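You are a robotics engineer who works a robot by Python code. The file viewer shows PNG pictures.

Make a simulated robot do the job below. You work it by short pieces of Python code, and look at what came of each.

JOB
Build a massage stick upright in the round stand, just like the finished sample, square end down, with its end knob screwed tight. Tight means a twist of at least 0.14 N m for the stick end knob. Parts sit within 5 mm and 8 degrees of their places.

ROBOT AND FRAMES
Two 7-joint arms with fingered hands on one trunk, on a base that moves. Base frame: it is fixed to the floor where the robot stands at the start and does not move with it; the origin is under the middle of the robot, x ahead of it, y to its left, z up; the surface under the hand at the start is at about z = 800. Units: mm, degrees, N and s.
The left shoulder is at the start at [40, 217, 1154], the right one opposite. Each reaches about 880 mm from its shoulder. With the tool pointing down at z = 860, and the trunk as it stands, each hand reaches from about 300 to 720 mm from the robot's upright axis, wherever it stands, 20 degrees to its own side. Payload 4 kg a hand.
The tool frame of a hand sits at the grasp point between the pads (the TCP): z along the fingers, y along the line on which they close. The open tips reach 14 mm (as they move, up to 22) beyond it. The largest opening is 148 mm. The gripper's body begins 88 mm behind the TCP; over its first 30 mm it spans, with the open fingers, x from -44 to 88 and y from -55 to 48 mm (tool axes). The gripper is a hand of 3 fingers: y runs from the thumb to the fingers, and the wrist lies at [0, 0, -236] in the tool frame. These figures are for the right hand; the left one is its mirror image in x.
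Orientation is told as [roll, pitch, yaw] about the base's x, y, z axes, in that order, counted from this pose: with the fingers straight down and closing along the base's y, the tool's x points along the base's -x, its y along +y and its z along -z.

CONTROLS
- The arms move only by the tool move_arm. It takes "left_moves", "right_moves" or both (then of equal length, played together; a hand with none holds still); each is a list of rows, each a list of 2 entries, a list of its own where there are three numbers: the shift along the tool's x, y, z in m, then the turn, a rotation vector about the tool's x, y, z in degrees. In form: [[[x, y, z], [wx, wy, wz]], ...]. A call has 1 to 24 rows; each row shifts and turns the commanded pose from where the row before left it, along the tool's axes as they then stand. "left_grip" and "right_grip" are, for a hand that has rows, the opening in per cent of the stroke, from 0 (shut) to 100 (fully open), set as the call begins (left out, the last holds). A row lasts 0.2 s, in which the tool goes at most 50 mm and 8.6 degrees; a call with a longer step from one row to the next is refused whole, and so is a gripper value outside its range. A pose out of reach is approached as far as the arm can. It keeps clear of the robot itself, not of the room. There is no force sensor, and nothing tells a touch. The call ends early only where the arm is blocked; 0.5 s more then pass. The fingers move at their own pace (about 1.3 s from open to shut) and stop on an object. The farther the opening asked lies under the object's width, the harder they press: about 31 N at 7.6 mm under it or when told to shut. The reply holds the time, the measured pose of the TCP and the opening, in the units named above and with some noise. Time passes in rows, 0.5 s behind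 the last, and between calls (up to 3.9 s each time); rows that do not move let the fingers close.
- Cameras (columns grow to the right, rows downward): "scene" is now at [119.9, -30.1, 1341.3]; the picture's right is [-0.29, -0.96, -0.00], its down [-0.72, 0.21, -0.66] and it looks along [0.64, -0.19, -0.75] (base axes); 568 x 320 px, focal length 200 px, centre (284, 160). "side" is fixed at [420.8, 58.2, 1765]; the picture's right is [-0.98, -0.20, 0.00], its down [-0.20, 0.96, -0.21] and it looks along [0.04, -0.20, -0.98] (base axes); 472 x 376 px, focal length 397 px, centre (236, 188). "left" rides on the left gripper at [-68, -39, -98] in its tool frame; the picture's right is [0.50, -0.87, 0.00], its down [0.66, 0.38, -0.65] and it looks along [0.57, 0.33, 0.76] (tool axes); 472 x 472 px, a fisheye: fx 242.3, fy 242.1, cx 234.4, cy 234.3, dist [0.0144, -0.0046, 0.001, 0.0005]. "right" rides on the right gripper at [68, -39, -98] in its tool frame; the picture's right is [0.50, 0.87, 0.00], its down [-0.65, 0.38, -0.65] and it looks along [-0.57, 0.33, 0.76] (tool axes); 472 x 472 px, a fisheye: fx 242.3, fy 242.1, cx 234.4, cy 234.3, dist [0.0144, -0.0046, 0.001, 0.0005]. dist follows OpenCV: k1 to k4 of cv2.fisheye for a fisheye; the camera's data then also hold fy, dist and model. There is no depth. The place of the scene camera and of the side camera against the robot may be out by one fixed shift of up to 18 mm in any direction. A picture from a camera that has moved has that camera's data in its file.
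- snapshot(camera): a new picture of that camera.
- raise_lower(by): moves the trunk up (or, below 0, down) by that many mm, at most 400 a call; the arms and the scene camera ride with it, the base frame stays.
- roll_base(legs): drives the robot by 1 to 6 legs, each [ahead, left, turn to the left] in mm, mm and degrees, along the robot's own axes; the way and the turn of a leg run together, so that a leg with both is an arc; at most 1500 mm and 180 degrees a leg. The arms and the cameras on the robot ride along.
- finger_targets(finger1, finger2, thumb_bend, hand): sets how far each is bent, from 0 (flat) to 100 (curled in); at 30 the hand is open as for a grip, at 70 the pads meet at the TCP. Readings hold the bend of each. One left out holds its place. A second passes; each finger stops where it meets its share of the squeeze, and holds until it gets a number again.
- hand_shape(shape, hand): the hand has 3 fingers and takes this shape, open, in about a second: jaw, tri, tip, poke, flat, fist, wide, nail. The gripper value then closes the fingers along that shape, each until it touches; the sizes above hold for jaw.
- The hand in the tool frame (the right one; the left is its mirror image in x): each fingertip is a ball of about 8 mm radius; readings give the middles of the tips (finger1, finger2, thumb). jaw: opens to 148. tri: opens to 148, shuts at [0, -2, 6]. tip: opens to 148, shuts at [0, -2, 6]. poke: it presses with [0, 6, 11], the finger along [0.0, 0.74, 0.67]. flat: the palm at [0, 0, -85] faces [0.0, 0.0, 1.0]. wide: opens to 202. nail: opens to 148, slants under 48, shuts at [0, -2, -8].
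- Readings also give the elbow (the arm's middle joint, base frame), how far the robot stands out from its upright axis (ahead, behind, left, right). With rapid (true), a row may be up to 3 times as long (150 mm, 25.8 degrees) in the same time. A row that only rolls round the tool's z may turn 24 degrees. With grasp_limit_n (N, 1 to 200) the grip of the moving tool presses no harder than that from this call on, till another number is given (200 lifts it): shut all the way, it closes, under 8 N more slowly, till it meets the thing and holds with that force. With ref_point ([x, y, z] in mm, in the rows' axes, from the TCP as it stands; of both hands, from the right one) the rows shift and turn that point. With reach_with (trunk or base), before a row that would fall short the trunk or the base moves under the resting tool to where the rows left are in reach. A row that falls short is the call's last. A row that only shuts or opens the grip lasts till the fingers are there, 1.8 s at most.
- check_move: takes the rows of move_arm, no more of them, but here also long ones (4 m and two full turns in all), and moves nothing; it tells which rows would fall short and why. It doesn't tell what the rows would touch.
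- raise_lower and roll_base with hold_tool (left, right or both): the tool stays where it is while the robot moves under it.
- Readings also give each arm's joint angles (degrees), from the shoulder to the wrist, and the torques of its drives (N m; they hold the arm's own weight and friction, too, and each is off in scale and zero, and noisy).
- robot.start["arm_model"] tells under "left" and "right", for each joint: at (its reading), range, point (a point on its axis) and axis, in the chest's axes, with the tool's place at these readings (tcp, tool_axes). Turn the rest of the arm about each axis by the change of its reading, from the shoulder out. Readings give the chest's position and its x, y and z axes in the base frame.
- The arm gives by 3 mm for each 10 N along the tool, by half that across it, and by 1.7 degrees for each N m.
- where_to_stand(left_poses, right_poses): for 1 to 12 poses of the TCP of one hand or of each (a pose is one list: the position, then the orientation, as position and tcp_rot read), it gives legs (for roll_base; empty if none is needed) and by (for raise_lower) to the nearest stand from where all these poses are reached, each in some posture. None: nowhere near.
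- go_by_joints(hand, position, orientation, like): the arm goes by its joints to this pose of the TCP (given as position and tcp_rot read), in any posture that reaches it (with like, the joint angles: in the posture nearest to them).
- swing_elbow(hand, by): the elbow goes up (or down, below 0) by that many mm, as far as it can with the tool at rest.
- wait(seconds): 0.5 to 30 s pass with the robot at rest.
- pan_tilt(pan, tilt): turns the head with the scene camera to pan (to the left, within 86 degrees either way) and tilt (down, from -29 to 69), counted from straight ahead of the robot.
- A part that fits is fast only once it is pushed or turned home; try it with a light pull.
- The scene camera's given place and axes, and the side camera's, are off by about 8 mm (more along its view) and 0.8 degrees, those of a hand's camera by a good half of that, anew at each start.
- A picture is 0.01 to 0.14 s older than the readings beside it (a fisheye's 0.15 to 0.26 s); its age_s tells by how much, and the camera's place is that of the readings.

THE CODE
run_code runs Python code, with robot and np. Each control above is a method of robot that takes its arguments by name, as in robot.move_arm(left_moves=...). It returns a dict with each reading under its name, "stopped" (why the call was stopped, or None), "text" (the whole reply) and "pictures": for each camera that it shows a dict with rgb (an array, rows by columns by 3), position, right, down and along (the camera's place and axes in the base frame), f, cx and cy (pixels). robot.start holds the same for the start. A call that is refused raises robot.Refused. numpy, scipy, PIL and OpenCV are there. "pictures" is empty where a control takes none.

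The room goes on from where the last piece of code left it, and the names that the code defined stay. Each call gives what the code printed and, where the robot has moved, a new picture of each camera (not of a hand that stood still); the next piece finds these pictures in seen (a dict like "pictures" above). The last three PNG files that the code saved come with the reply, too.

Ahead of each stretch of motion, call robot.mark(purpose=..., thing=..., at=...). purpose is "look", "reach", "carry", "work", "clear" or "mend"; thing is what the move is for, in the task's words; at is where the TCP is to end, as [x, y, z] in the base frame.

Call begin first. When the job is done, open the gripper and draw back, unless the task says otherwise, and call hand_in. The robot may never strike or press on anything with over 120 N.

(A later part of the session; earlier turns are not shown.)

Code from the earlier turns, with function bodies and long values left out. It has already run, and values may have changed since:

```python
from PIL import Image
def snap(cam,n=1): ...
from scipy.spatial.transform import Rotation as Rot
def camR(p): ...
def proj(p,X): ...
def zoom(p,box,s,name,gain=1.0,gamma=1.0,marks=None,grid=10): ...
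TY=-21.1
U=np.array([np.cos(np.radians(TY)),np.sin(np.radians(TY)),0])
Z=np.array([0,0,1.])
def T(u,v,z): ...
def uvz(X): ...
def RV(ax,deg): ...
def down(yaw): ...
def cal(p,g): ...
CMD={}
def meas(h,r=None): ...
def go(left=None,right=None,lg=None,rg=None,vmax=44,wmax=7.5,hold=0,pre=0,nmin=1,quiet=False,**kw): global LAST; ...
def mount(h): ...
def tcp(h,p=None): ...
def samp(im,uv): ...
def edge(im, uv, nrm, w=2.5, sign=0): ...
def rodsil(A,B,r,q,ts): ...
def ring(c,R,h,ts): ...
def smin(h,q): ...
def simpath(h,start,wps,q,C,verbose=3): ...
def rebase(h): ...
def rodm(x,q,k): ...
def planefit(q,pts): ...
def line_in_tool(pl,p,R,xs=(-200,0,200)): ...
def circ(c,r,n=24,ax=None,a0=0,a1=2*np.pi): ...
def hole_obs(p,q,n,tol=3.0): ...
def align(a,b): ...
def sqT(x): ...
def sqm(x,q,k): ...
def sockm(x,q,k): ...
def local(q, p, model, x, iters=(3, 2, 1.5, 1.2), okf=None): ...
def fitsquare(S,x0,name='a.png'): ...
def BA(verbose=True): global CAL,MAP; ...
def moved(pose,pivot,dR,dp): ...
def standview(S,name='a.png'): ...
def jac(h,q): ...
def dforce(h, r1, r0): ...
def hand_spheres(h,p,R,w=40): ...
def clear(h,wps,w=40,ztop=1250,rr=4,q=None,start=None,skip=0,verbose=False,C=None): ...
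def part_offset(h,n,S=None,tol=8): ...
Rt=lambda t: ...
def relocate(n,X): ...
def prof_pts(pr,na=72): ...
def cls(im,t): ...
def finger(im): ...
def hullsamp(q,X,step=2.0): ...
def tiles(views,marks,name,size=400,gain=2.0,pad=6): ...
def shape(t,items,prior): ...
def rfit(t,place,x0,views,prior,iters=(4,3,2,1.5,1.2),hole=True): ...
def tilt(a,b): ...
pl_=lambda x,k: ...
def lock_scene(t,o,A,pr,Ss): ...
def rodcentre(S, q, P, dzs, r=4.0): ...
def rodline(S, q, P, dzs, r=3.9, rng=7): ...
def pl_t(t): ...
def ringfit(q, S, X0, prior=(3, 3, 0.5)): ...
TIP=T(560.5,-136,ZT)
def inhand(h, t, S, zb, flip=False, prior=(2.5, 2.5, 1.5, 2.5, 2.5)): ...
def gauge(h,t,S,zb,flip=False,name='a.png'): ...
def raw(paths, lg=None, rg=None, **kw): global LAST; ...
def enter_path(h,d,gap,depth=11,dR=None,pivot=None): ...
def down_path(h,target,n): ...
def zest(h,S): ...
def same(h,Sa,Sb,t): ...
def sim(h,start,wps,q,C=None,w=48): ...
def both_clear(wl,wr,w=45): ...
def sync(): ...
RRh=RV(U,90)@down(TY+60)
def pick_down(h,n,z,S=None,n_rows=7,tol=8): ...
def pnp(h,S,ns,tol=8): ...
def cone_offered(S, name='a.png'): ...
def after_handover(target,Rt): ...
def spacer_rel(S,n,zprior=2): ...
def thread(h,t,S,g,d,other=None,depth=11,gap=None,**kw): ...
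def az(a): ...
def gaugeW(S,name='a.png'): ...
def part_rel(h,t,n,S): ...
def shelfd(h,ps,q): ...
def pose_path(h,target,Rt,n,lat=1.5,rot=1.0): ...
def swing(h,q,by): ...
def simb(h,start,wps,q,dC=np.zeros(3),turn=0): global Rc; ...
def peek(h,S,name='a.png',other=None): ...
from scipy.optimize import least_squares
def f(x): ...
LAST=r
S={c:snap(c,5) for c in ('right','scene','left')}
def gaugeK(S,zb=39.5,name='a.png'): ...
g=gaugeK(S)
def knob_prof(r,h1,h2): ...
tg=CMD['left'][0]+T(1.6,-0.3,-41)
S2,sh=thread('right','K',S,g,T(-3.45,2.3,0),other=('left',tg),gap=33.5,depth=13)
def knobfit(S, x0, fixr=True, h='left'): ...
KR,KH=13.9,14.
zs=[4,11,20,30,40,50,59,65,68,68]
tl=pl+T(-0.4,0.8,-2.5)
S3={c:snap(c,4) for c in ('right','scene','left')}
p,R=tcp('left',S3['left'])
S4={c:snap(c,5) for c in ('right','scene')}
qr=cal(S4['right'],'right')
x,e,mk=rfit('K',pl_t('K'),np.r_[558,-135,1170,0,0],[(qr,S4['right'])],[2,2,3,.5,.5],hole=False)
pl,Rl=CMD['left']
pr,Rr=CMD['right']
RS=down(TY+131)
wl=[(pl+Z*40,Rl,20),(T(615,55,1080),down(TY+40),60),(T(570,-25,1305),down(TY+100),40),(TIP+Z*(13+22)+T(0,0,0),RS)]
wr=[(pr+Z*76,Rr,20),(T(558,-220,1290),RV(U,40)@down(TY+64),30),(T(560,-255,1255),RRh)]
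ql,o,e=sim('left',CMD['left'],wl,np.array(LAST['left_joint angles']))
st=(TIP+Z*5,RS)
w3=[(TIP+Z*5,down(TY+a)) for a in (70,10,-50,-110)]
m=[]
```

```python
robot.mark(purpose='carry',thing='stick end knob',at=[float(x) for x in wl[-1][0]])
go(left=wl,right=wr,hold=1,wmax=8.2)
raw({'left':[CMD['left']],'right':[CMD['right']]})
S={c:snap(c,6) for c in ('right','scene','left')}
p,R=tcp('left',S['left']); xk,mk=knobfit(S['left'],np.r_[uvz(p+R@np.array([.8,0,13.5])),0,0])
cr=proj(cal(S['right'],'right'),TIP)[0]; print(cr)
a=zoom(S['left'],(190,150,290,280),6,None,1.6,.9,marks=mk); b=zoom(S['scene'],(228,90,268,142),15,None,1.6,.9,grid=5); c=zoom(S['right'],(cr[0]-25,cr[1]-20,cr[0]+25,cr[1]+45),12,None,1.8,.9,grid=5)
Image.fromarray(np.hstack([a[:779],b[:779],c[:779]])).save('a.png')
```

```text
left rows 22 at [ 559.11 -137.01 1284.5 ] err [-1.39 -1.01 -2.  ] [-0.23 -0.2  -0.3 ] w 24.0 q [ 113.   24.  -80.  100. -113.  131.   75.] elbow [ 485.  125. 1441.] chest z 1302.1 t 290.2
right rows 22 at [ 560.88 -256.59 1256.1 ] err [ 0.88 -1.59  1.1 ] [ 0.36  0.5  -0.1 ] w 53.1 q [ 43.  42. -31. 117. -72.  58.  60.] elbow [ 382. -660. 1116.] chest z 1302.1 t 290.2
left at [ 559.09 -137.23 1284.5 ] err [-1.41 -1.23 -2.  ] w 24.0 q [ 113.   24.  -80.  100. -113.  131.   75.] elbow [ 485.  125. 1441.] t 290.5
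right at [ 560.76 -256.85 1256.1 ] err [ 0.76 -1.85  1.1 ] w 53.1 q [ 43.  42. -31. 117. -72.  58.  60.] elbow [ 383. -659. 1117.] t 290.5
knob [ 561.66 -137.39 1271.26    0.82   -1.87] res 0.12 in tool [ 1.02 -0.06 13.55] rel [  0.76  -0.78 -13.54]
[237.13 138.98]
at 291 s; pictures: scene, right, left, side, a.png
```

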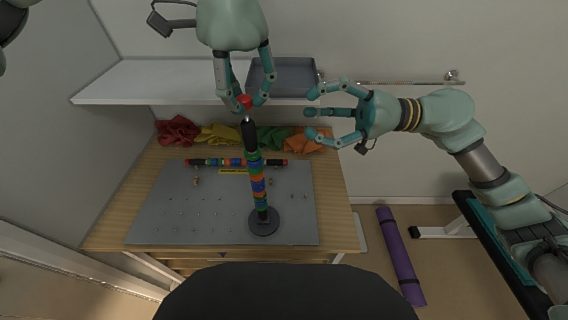

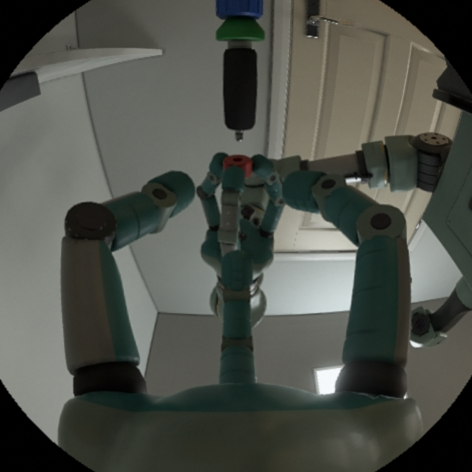

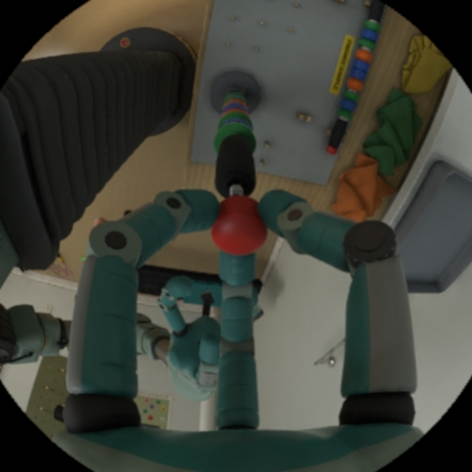

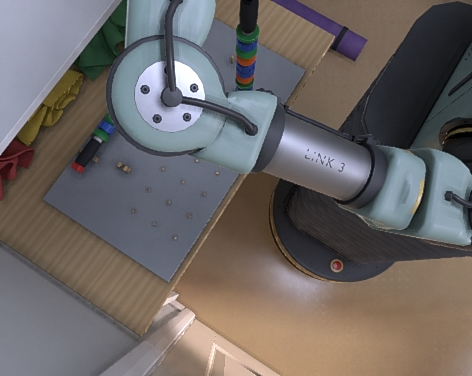

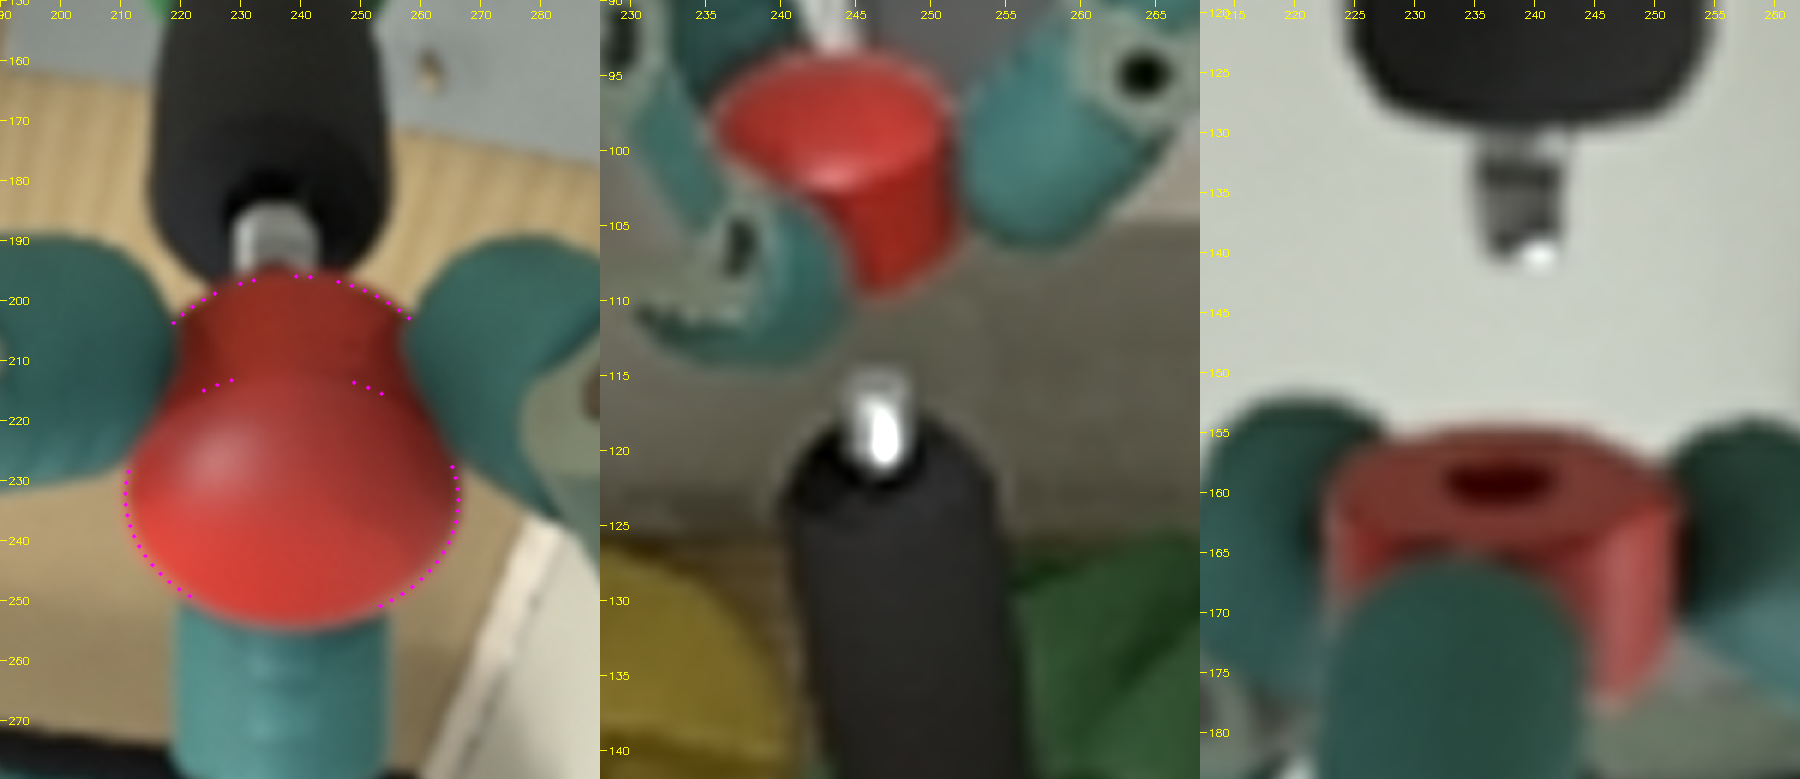

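```python
qL=cal(S['left'],'left'); qR=cal(S['right'],'right'); q0=cal(S['scene'],'scene1'); Rq=camR(q0)
O=T(*xk[:3]); prf=knob_prof(KR,KH,4.)
def lockc(t,o,A,pr,Ss,g):
    q0=cal(Ss,g); Rq=camR(q0)
    x,e,mk=rfit(t,lambda x,k:(o+Rq[:,0]*x[0]+Rq[:,1]*x[1],A,pr),[0,0],[(q0,Ss)],[5,5],iters=(4,3,2,2,1.5,1.2),hole=False)
    q=dict(q0); q['position']=q0['position']-Rq[:,0]*x[0]-Rq[:,1]*x[1]; print(g,'shift',x,e); return q,mk[0][:-16]
qs,ms=lockc('R',O,tilt(xk[3],xk[4]),prf,S['scene'],'scene1')
qr,mr=lockc('R',O,tilt(xk[3],xk[4]),prf,S['right'],'right'); print('hole predicted',proj(qr,O))
# the grip, in all three locked cameras
x,e,mk=rfit('K',pl_t('K'),np.r_[560.5,-136,1170,0,0],[(qL,S['left']),(qs,S['scene']),(qr,S['right'])],[3,3,3,.5,.5],hole=False); print('grip',x,e,rfit.sd)
Gt=T(*x[:3])+tilt(x[3],x[4])[:,2]*69; print('grip top from the knob',uvz(Gt-O))
def f(y):
    P=O+T(*y); return np.r_[(proj(qr,P)[0]-proj(qr,O)[0]-[1.6,-19.7])/[.3,.7],(proj(qs,P-Z*1)[0]-[246.45,116.0])/[.25,.8],(proj(qL,P-Z*6)[0][0]-236.0)/.5]
s=least_squares(f,[0,0,-19.]); print('tip from the knob',s.x,s.fun); P=O+T(*s.x)
a=zoom(S['left'],(200,150,275,247),8,None,1.6,.9,marks=np.r_[mk[0],proj(qL,circ(P-Z*10,4,12)[0])]); b=zoom(S['scene'],(228,90,268,142),15,None,1.6,.9,grid=5,marks=np.r_[ms,mk[1],proj(qs,circ(P,2.9,8)[0])]); c=zoom(S['right'],(cr[0]-25,cr[1]-20,cr[0]+25,cr[1]+45),12,None,1.8,.9,grid=5,marks=np.r_[mr,mk[2],proj(qr,circ(P,2.9,8)[0]),proj(qr,circ(O,4.4,12)[0])])
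Image.fromarray(np.hstack([a[:775],b[:775],c[:775]])).save('a.png'); print(LAST['left_joint torques'])
```

```text
scene1 shift [-4.42 -1.68] 0.11012223402600238
right shift [1.13 1.18] 0.18222527807148658
hole predicted [[237.05 159.49]]
grip [ 559.38 -136.58 1165.72    0.86    0.24] 0.2614403513374658 [0.13 0.24 0.14 0.31 0.2 ]
grip top from the knob [ -1.99  -0.22 -36.54]
tip from the knob [ -1.38  -1.22 -21.09] [-0.19 -0.16 -0.03 -0.4  -0.27]
[19.71, 0.02, 4.0, -4.54, -0.33, 0.21, 0.17]
at 291 s; pictures: a.png
```

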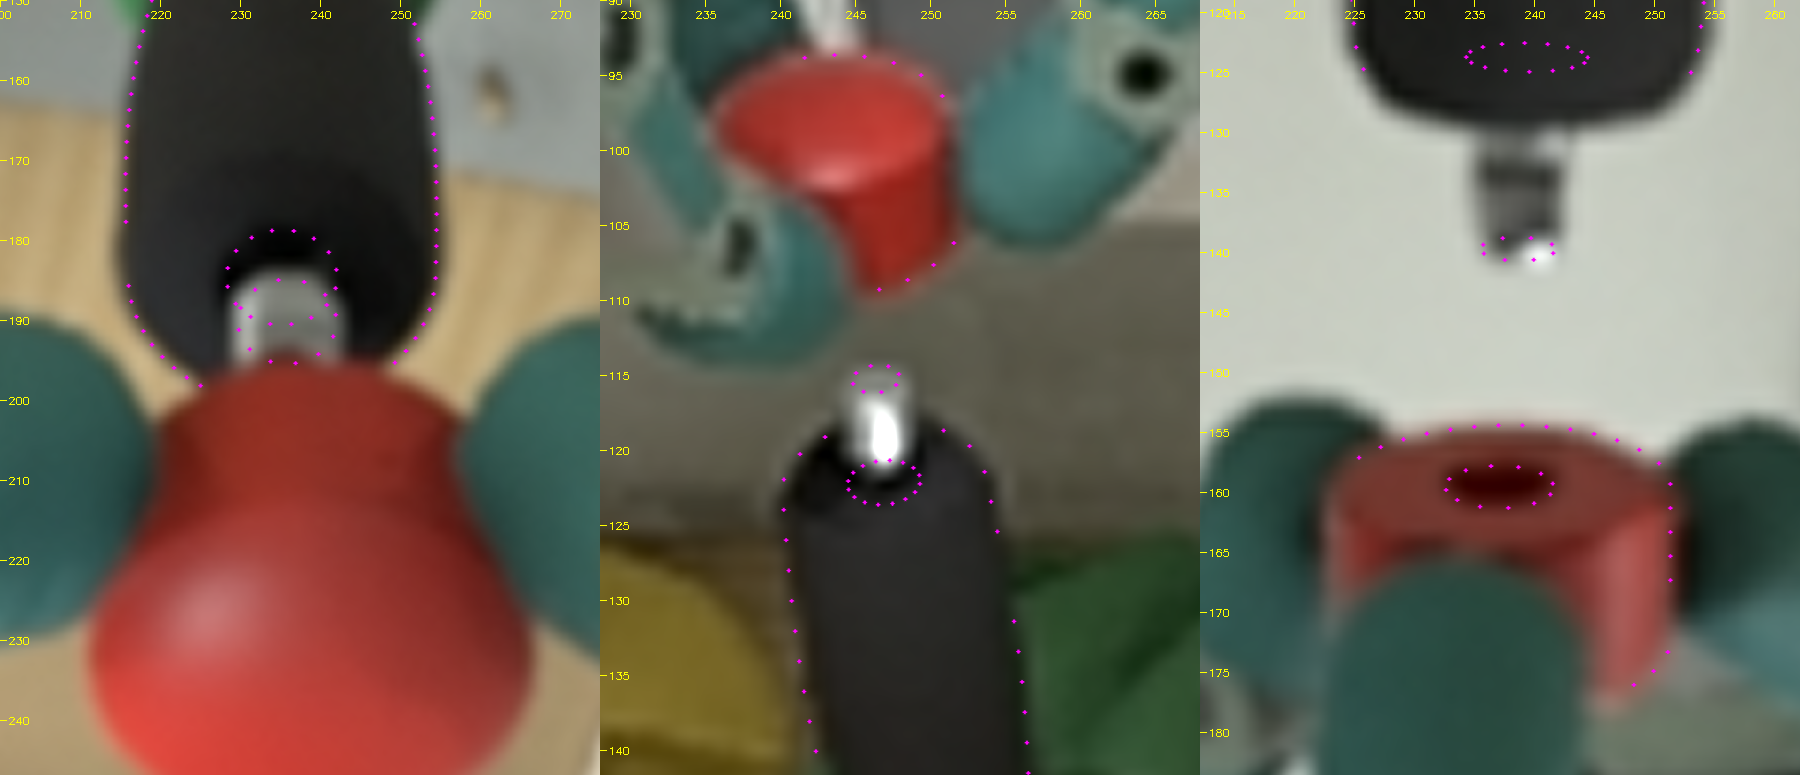

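```python
SK0=S; r0=LAST
P1=enter_path('left',T(-1.4,-1.15,0),21.1,4)
raw({'left':P1+[P1[-1]]*2})
def kview(S,name='a.png'):
    a=zoom(S['left'],(190,150,290,280),6,None,1.6,.9); b=zoom(S['scene'],(228,95,268,147),15,None,1.6,.9,grid=5); c=zoom(S['right'],(214,112,264,177),12,None,1.8,.9,grid=5)
    d=zoom(S['scene'],(242,200,282,240),10,None,1.8,.9,grid=5); e=np.zeros((779,400,3),np.uint8); e[:400]=d[:400,:400]
    Image.fromarray(np.hstack([a[:779],b[:779],c[:779,:500],e[:,:]])).save(name)
S={c:snap(c,6) for c in ('right','scene','left')}; kview(S)
p,R=tcp('left',S['left']); xk,mk=knobfit(S['left'],np.r_[uvz(p+R@np.array([.8,0,13.5])),0,0]); same('left',SK0['left'],S['left'],'R')
print(LAST['left_joint torques'],dforce('left',LAST,r0))
```

```text
left at [ 556.37 -137.96 1260.7 ] err [-2.73 -0.81 -0.7 ] w 24.0 q [ 110.   24.  -80.  103. -114.  129.   78.] elbow [ 492.  128. 1423.] t 292.0
knob [ 558.31 -133.43 1251.2    -2.64   -6.62] res 0.16 in tool [-2.45 -2.33  9.4 ] rel [ 0.19  3.36 -9.41]
part shift in picture [-0.1 -2. ] 2498 2666
[18.88, 0.2, 3.76, -4.04, -0.23, 0.18, 0.22] (array([-0.58,  0.45, -1.66]), array([-0.83,  0.18, -0.24,  0.5 ,  0.1 , -0.03,  0.05]))
at 292 s; pictures: scene, left, side
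```

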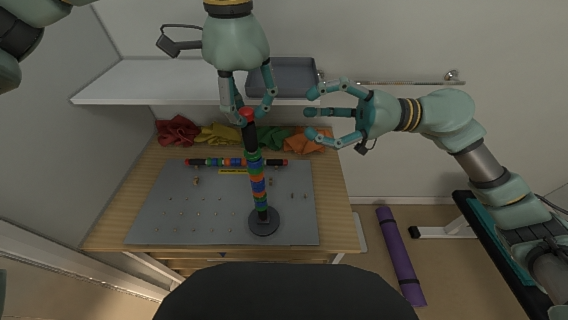

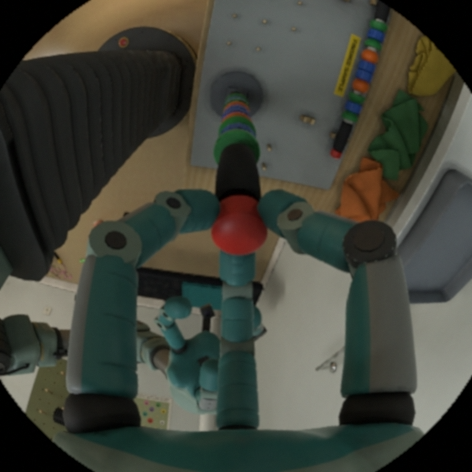

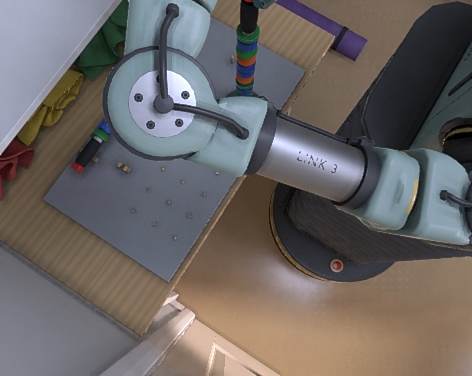

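View a.png

```text
The path a.png is not an absolute path, it should start with `/`. Maybe you meant /a.png?
```

```python
kview(S,'k1.png')
a=zoom(SK0['left'],(200,175,280,265),8,None,1.6,.9); b=zoom(S['left'],(200,175,280,265),8,None,1.6,.9,marks=mk); Image.fromarray(np.hstack([a,b])).save('k2.png')
```

```text
at 292 s; pictures: k2.png
```

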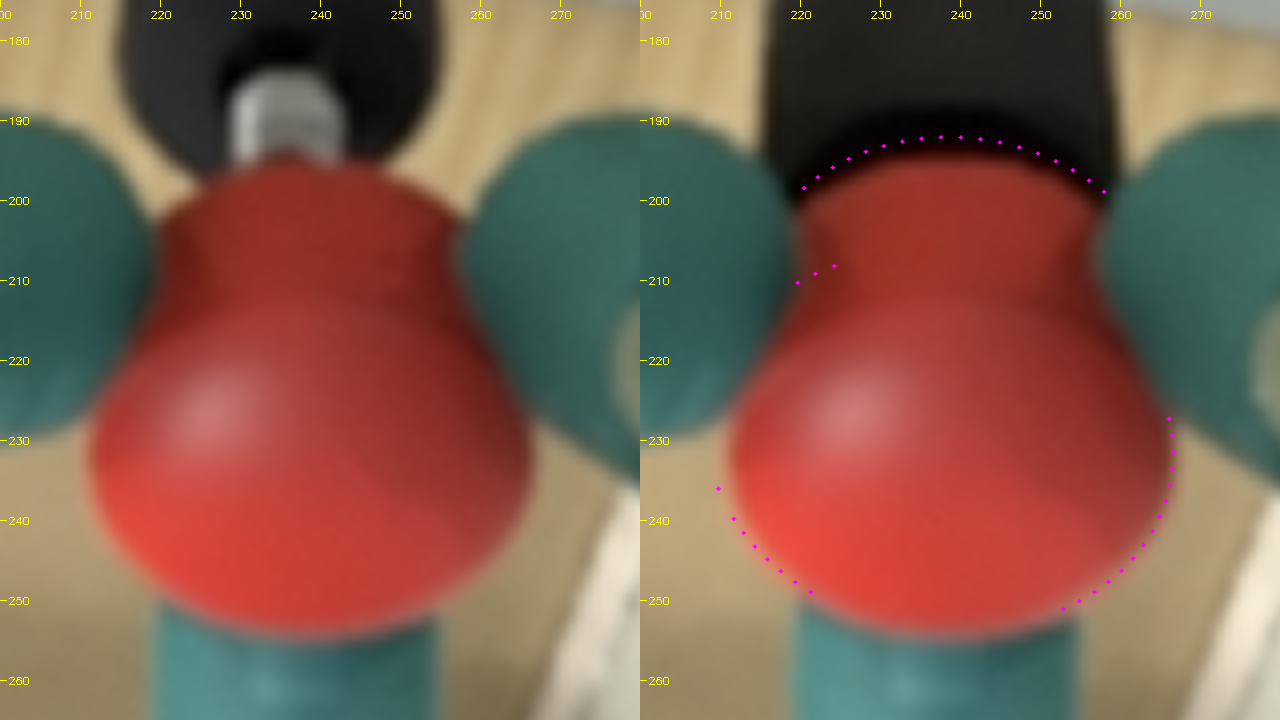

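```python
def kview(S,name='a.png'):
    a=zoom(S['left'],(200,165,280,275),6,None,1.6,.9); b=zoom(S['scene'],(228,98,268,142),15,None,1.6,.9,grid=5); c=zoom(S['right'],(218,112,260,167),12,None,1.8,.9,grid=5)
    d=zoom(S['scene'],(245,200,280,240),9,None,1.8,.9,grid=5); e=np.zeros((659,310,3),np.uint8); e[:355]=d[:355,:310]
    Image.fromarray(np.hstack([a[:659],b[:659],c[:659],e])).save(name)
kview(S)
def gapR(S):
    # rows of the grip's top edge and the knob's lower edge in the right picture
    im=S['right']['rgbf']; print('grip/knob column profile',np.round(im[122:150,244:247].mean(1)).astype(int).tolist())
gapR(S)
```

```text
grip/knob column profile [[19, 19, 19], [19, 19, 19], [19, 19, 18], [19, 20, 19], [18, 19, 18], [18, 19, 18], [17, 17, 16], [31, 32, 30], [73, 74, 71], [102, 103, 98], [93, 92, 87], [66, 60, 55], [41, 30, 26], [36, 22, 18], [35, 20, 16], [39, 21, 18], [41, 21, 18], [44, 20, 16], [45, 17, 14], [46, 14, 11], [47, 15, 12], [47, 18, 15], [44, 22, 18], [39, 28, 23], [34, 32, 26], [30, 35, 29], [27, 37, 30], [25, 38, 31]]
at 292 s; pictures: a.png
```

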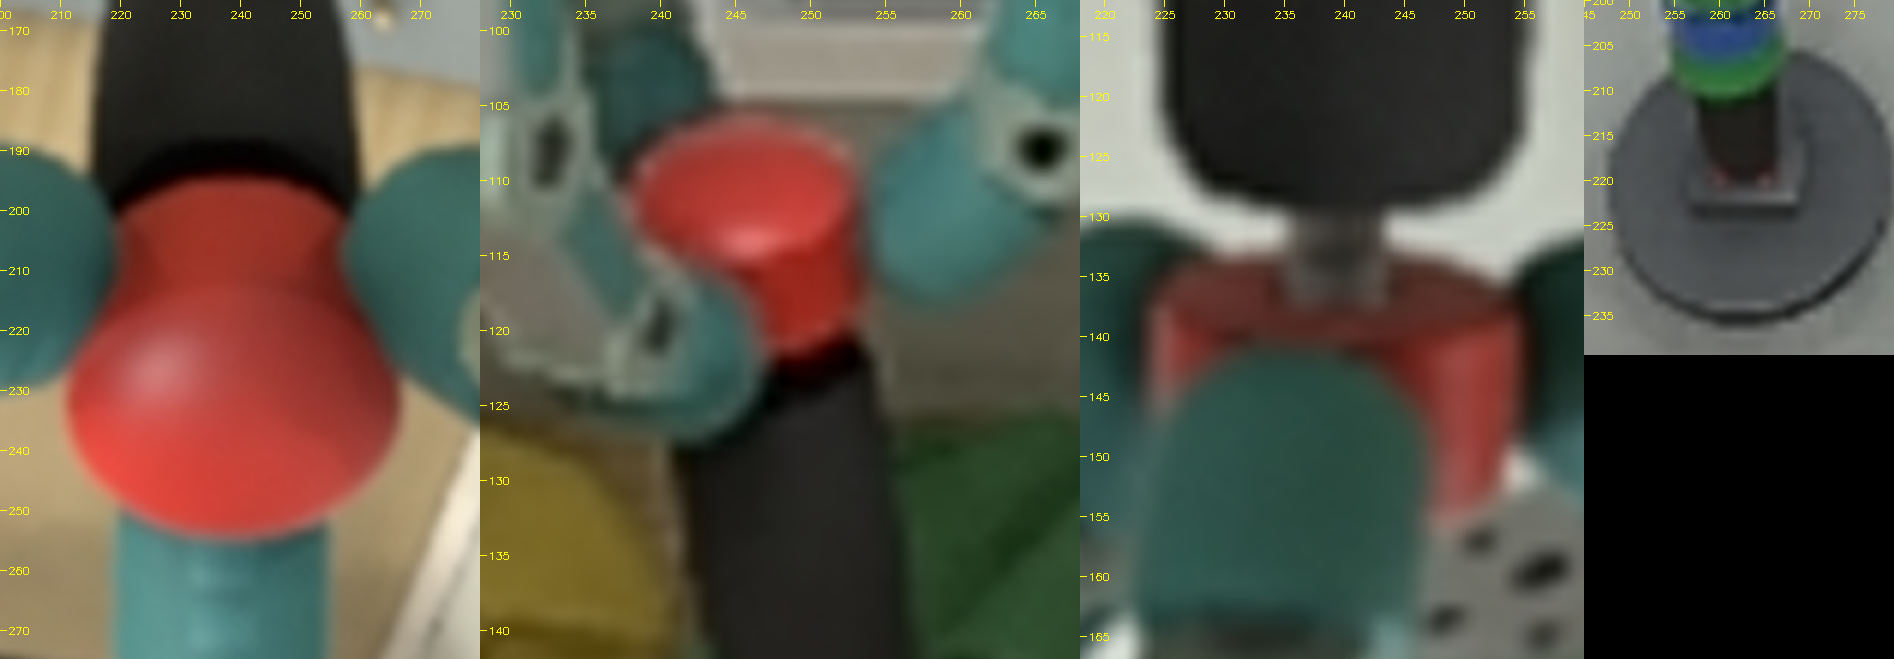

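```python
SK1=S; r1=LAST
def turn(angs,dzs,**kw):
    # angs: clockwise steps (seen from above), dzs: downward steps in mm
    global LAST
    rows=[[[0,0,dz/1000.],[0,0,float(a)]] for a,dz in zip(angs,dzs)]
    r=robot.move_arm(left_moves=rows,**kw); LAST=r; p,R=CMD['left']
    for a,dz in zip(angs,dzs): p=p+R[:,2]*dz; R=R@RV([0,0,1],a) if a else R
    CMD['left']=(p,R); pm,Rm=meas('left')
    print('stopped',r['stopped'],'at',uvz(pm),'err',uvz(pm-p),uvz(np.degrees(Rot.from_matrix(Rm@R.T).as_rotvec())),'w',r['left_grip_width'],'q',np.round(r['left_joint angles']),'tau',r['left_joint torques'],'t',r['t']); return r
angs=[8,14,20,22,22,22,22,22,22,22,20,16,8,0,0]; print(sum(angs))
dzs=[.8,.6,.4,.2,.1,.1,.1,.1,.1,.1,.1,.1,0,0,0]
robot.mark(purpose='work',thing='stick end knob',at=[float(x) for x in CMD['left'][0]-Z*8])
try:
    turn(angs,dzs,grasp_limit_n=8)
    S={c:snap(c,6) for c in ('right','scene','left')}; kview(S); gapR(S)
except robot.Refused as e: print('refused',e)
```

```text
240
stopped None at [ 557.31 -137.92 1259.7 ] err [-1.79 -0.77  1.1 ] [ 0.15 -0.48 -0.2 ] w 24.0 q [ 122.   24.  -97.  103.  -96.  109. -157.] tau [18.07, -1.1, 2.89, -4.65, -0.17, 0.21, 0.12] t 295.1
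grip/knob column profile [[16, 16, 15], [16, 16, 15], [16, 16, 15], [15, 16, 15], [15, 15, 15], [15, 16, 15], [14, 15, 15], [14, 15, 14], [17, 17, 16], [29, 28, 25], [37, 34, 31], [33, 28, 25], [27, 22, 20], [26, 21, 18], [28, 22, 20], [32, 23, 20], [34, 21, 17], [34, 18, 14], [34, 16, 13], [27, 10, 7], [28, 13, 10], [33, 22, 18], [33, 27, 22], [29, 29, 24], [26, 32, 27], [25, 34, 28], [23, 35, 29], [23, 35, 30]]
at 295 s; pictures: scene, left, side, a.png
```

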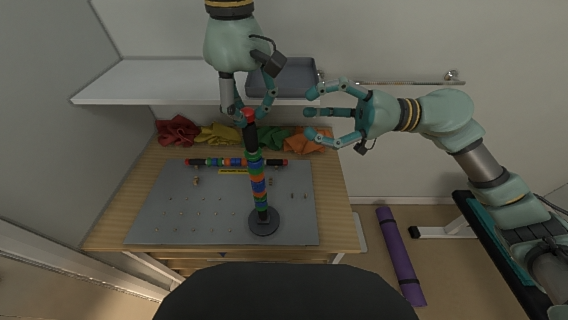

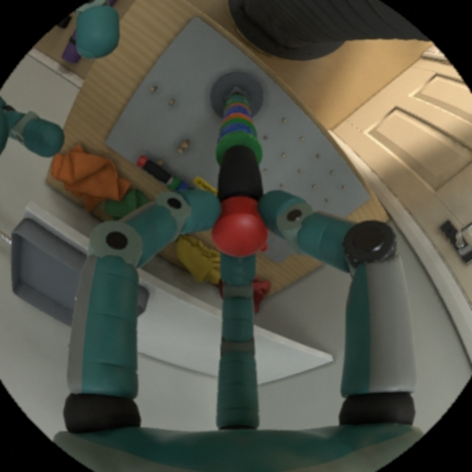

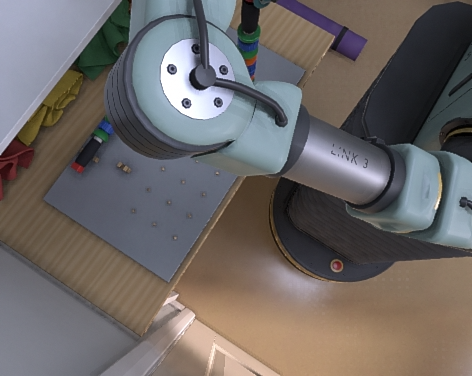

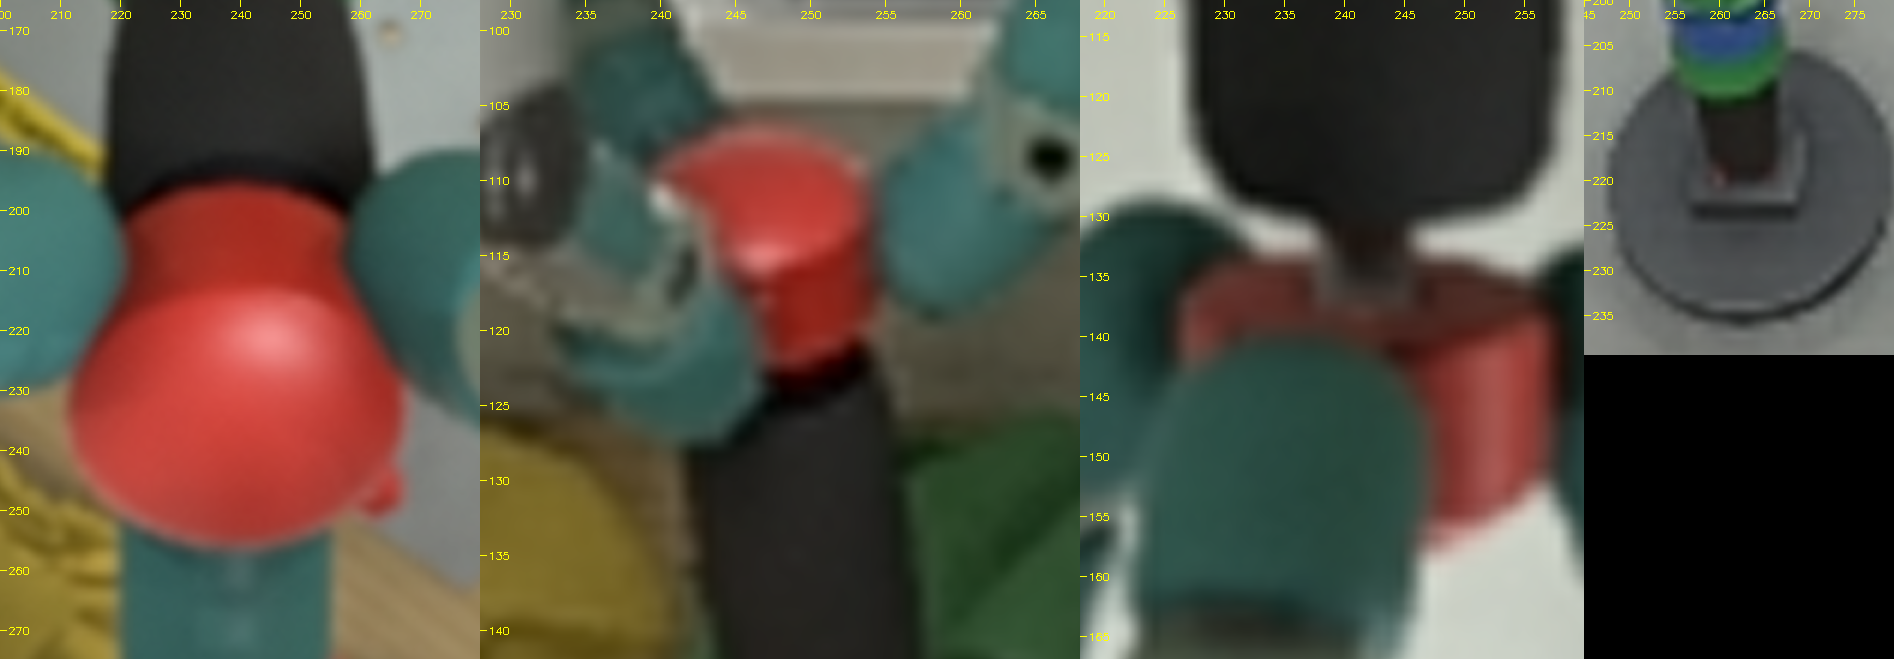

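```python
def gapfit(Sr,name=None):
    im=Sr['rgbf']; gray=im.mean(2); red=im[...,0]-im[...,1]
    # grip: middle column and top edge
    def cross(v,lo,hi,up=True):
        th=(lo+hi)/2; i=np.where((v[:-1]<th)&(v[1:]>=th))[0] if up else np.where((v[:-1]>=th)&(v[1:]<th))[0]
        return i[0]+(th-v[i[0]])/(v[i[0]+1]-v[i[0]])
    row=gray[118:122].mean(0); l=215+cross(row[215:240],row[240],row[216],False); r_=245+cross(row[245:268],row[240],row[266]); cx=(l+r_)/2
    out=[]
    for dx in (-9,-8,-7,7,8,9):
        ys=np.arange(122,146,.1); v=samp(gray,np.c_[np.full(len(ys),cx+dx),ys]); g=np.gradient(v); k=np.argmax(g[:110]); w=np.clip(g[max(0,k-12):k+13],0,None); out.append((w*ys[max(0,k-12):k+13]).sum()/w.sum())
    return cx,np.round(out,2)
for s_ in (SK0,SK1,S): print(gapfit(s_['right']))
Image.fromarray(np.hstack([zoom(s_['right'],(218,120,262,162),20,None,2.6,.8,grid=2) for s_ in (SK1,S)])).save('a.png')
Image.fromarray(np.hstack([zoom(s_['left'],(215,178,262,215),19,None,3,.6,grid=2) for s_ in (SK1,S)])).save('b.png')
```

```text
(np.float64(239.26329045202326), array([128.8 , 129.04, 129.28, 129.34, 129.1 , 129.02]))
(np.float64(239.61186824429382), array([128.73, 129.  , 129.31, 129.74, 129.31, 129.03]))
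(np.float64(242.22550815502677), array([129.72, 130.02, 130.23, 130.31, 130.12, 130.04]))
at 295 s; pictures: a.png, b.png
```

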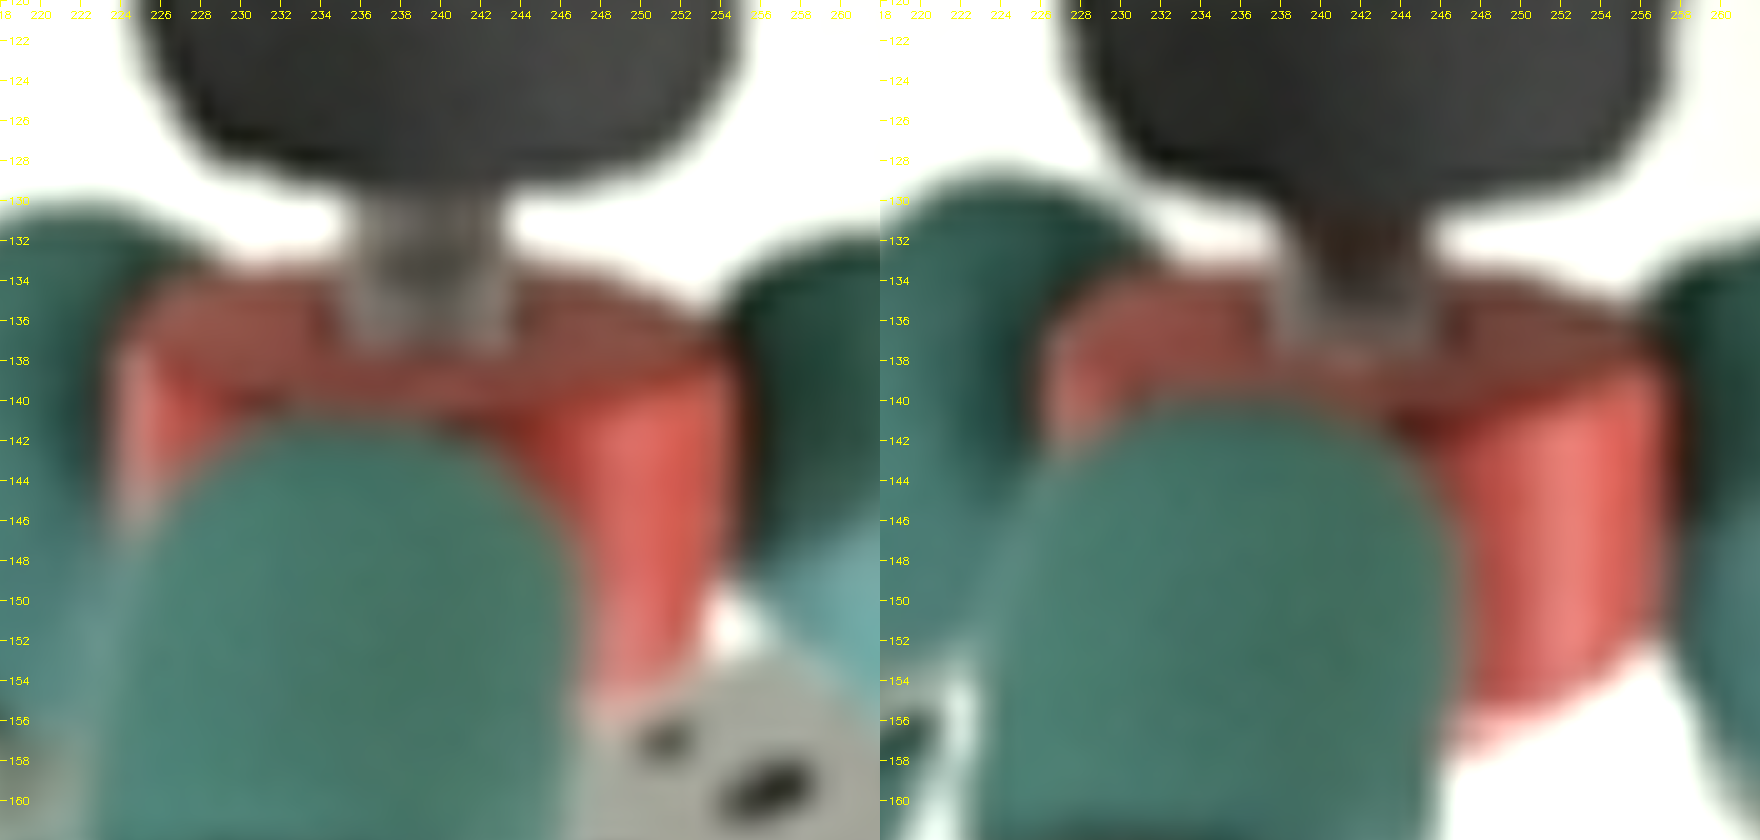

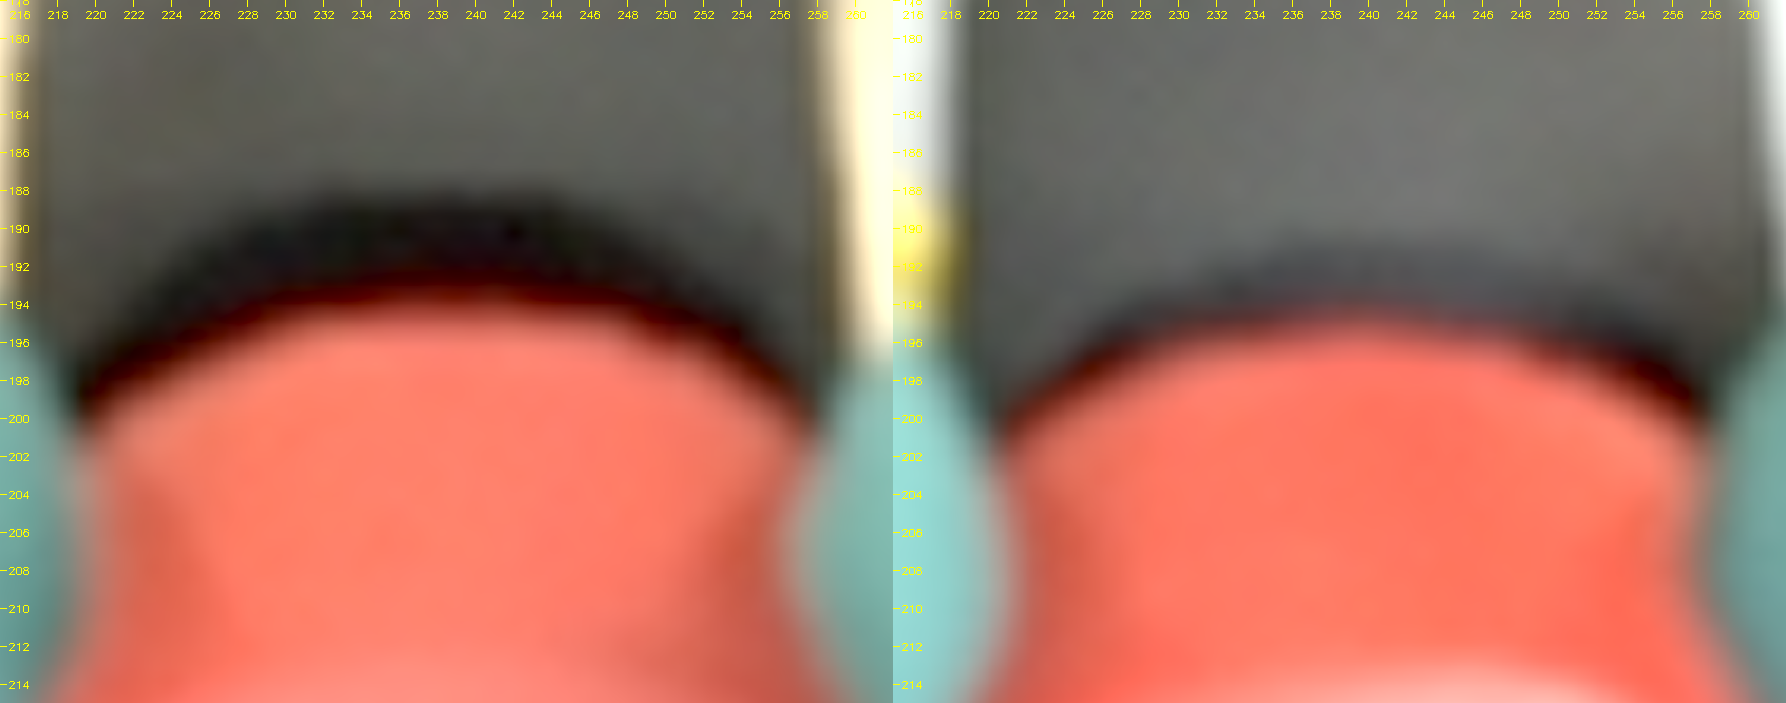

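```python
E=np.array([-0.4,-1.6,0.]); AX=CMD['left'][0]+down(TY+131)@E; PSI=-109.
def prof_ang(total,mx=23.):
    n=int(np.ceil(abs(total)/mx))
    while True:
        w=np.ones(n); w[0]=.45; w[1]=.8; w[-1]=.4; w[-2]=.75
        a=w/w.sum()*total
        if np.abs(a).max()<=mx: return a
        n+=1
def spin(total,dz,pre=0,hold=0,dxy=np.zeros(3),**kw):
    # total: clockwise degrees about the stick's axis; dz: rise in mm
    global AX,PSI
    a=prof_ang(total) if abs(total)>70 else np.full(int(np.ceil(abs(total)/8)),total/np.ceil(abs(total)/8)); f=np.cumsum(a)/total; p0,R0=CMD['left']; off=p0-(AX-R0@E); ps=[]
    for fi in f:
        R=down(TY+PSI-total*fi); ps.append((AX-R@E+off*max(0,1-3*fi)+(Z*dz+dxy)*fi,R))
    AX=AX+Z*dz+dxy; PSI-=total
    r=raw({'left':[CMD['left']]*pre+ps+[ps[-1]]*hold},**kw); print('   tau',r['left_joint torques'],r['left joints allow a turn about the tool\'s z of'] if 'left joints allow a turn about the tool\'s z of' in r else ''); return r
print(sim('left',CMD['left'],[(CMD['left'][0],down(TY+a)) for a in (-50,10,70,130,170,211)],np.array(LAST['left_joint angles'])))
spin(-320,2.6,pre=1,lg=27)
S={c:snap(c,5) for c in ('right','scene','left')}; kview(S); print(gapfit(S['right']))
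```

```text
(array([ 106.51,   22.98,  -76.34,  101.69, -120.49,  134.67,  154.18]), {'err': 0.01, 'smin': 0.39, 'lim': 17.36, 'ev': 127.63, 'handle': 508.03, 'rod': 17.61, 'chest': 411.61}, array([ 500.,  122., 1408.]))
left at [ 559.92 -137.45 1259.5 ] err [-1.29 -0.48 -1.7 ] w 40.9 q [ 105.   23.  -72.  103. -125.  140.  152.] elbow [ 507.  118. 1397.] t 299.9
   tau [19.55, -0.22, 4.0, -3.65, -0.31, 0.21, 0.22] [330.0, -30.0]
(np.float64(239.3768380431382), array([129.34, 129.69, 129.72, 132.22, 132.89, 133.21]))
at 300 s; pictures: scene, left, side, a.png
```

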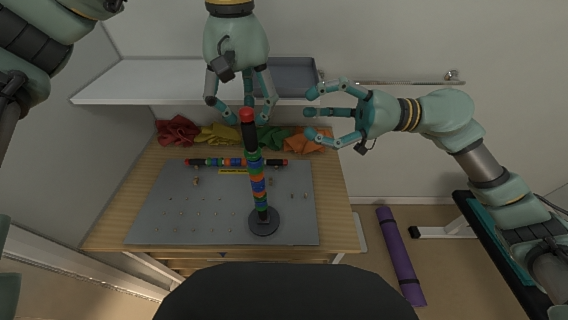

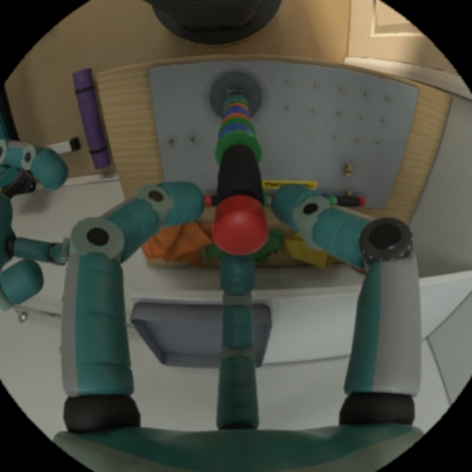

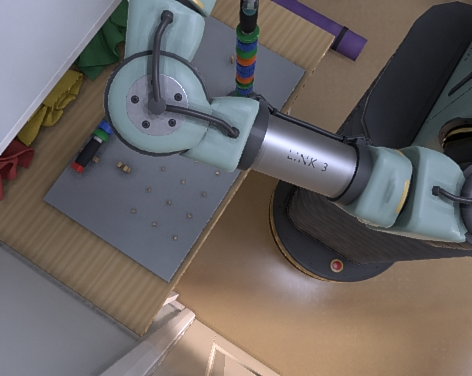

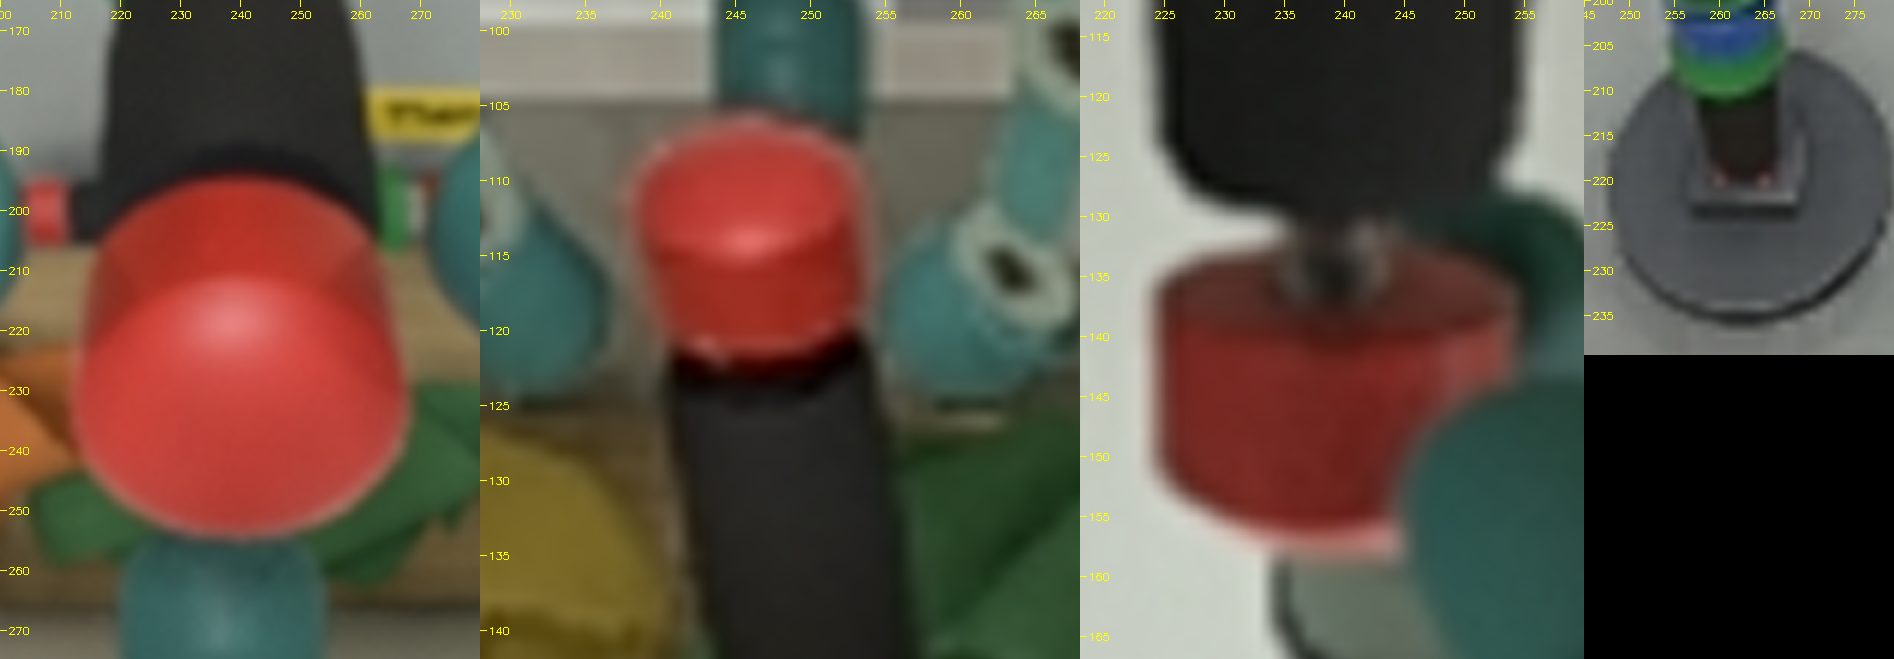

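```python
SK2=S
spin(320,-1.3,pre=3,hold=1,lg=0,grasp_limit_n=9)
S={c:snap(c,6) for c in ('right','scene','left')}; kview(S); print(gapfit(S['right']))
Image.fromarray(np.hstack([zoom(s_['right'],(218,120,262,162),20,None,2.6,.8,grid=2) for s_ in (SK2,S)])).save('b.png')
```

```text
left at [ 560.3  -136.76 1257.7 ] err [-1.39 -0.82 -2.2 ] w 24.2 q [ 122.   24.  -97.  103.  -96.  110. -158.] elbow [ 463.  128. 1480.] t 305.1
   tau [20.13, 0.14, 4.38, -5.61, -0.29, 0.14, 0.08] [10.0, -350.0]
(np.float64(238.78503961498726), array([129.32, 129.38, 129.39, 129.74, 129.74, 129.76]))
at 305 s; pictures: scene, left, side, a.png, b.png
```

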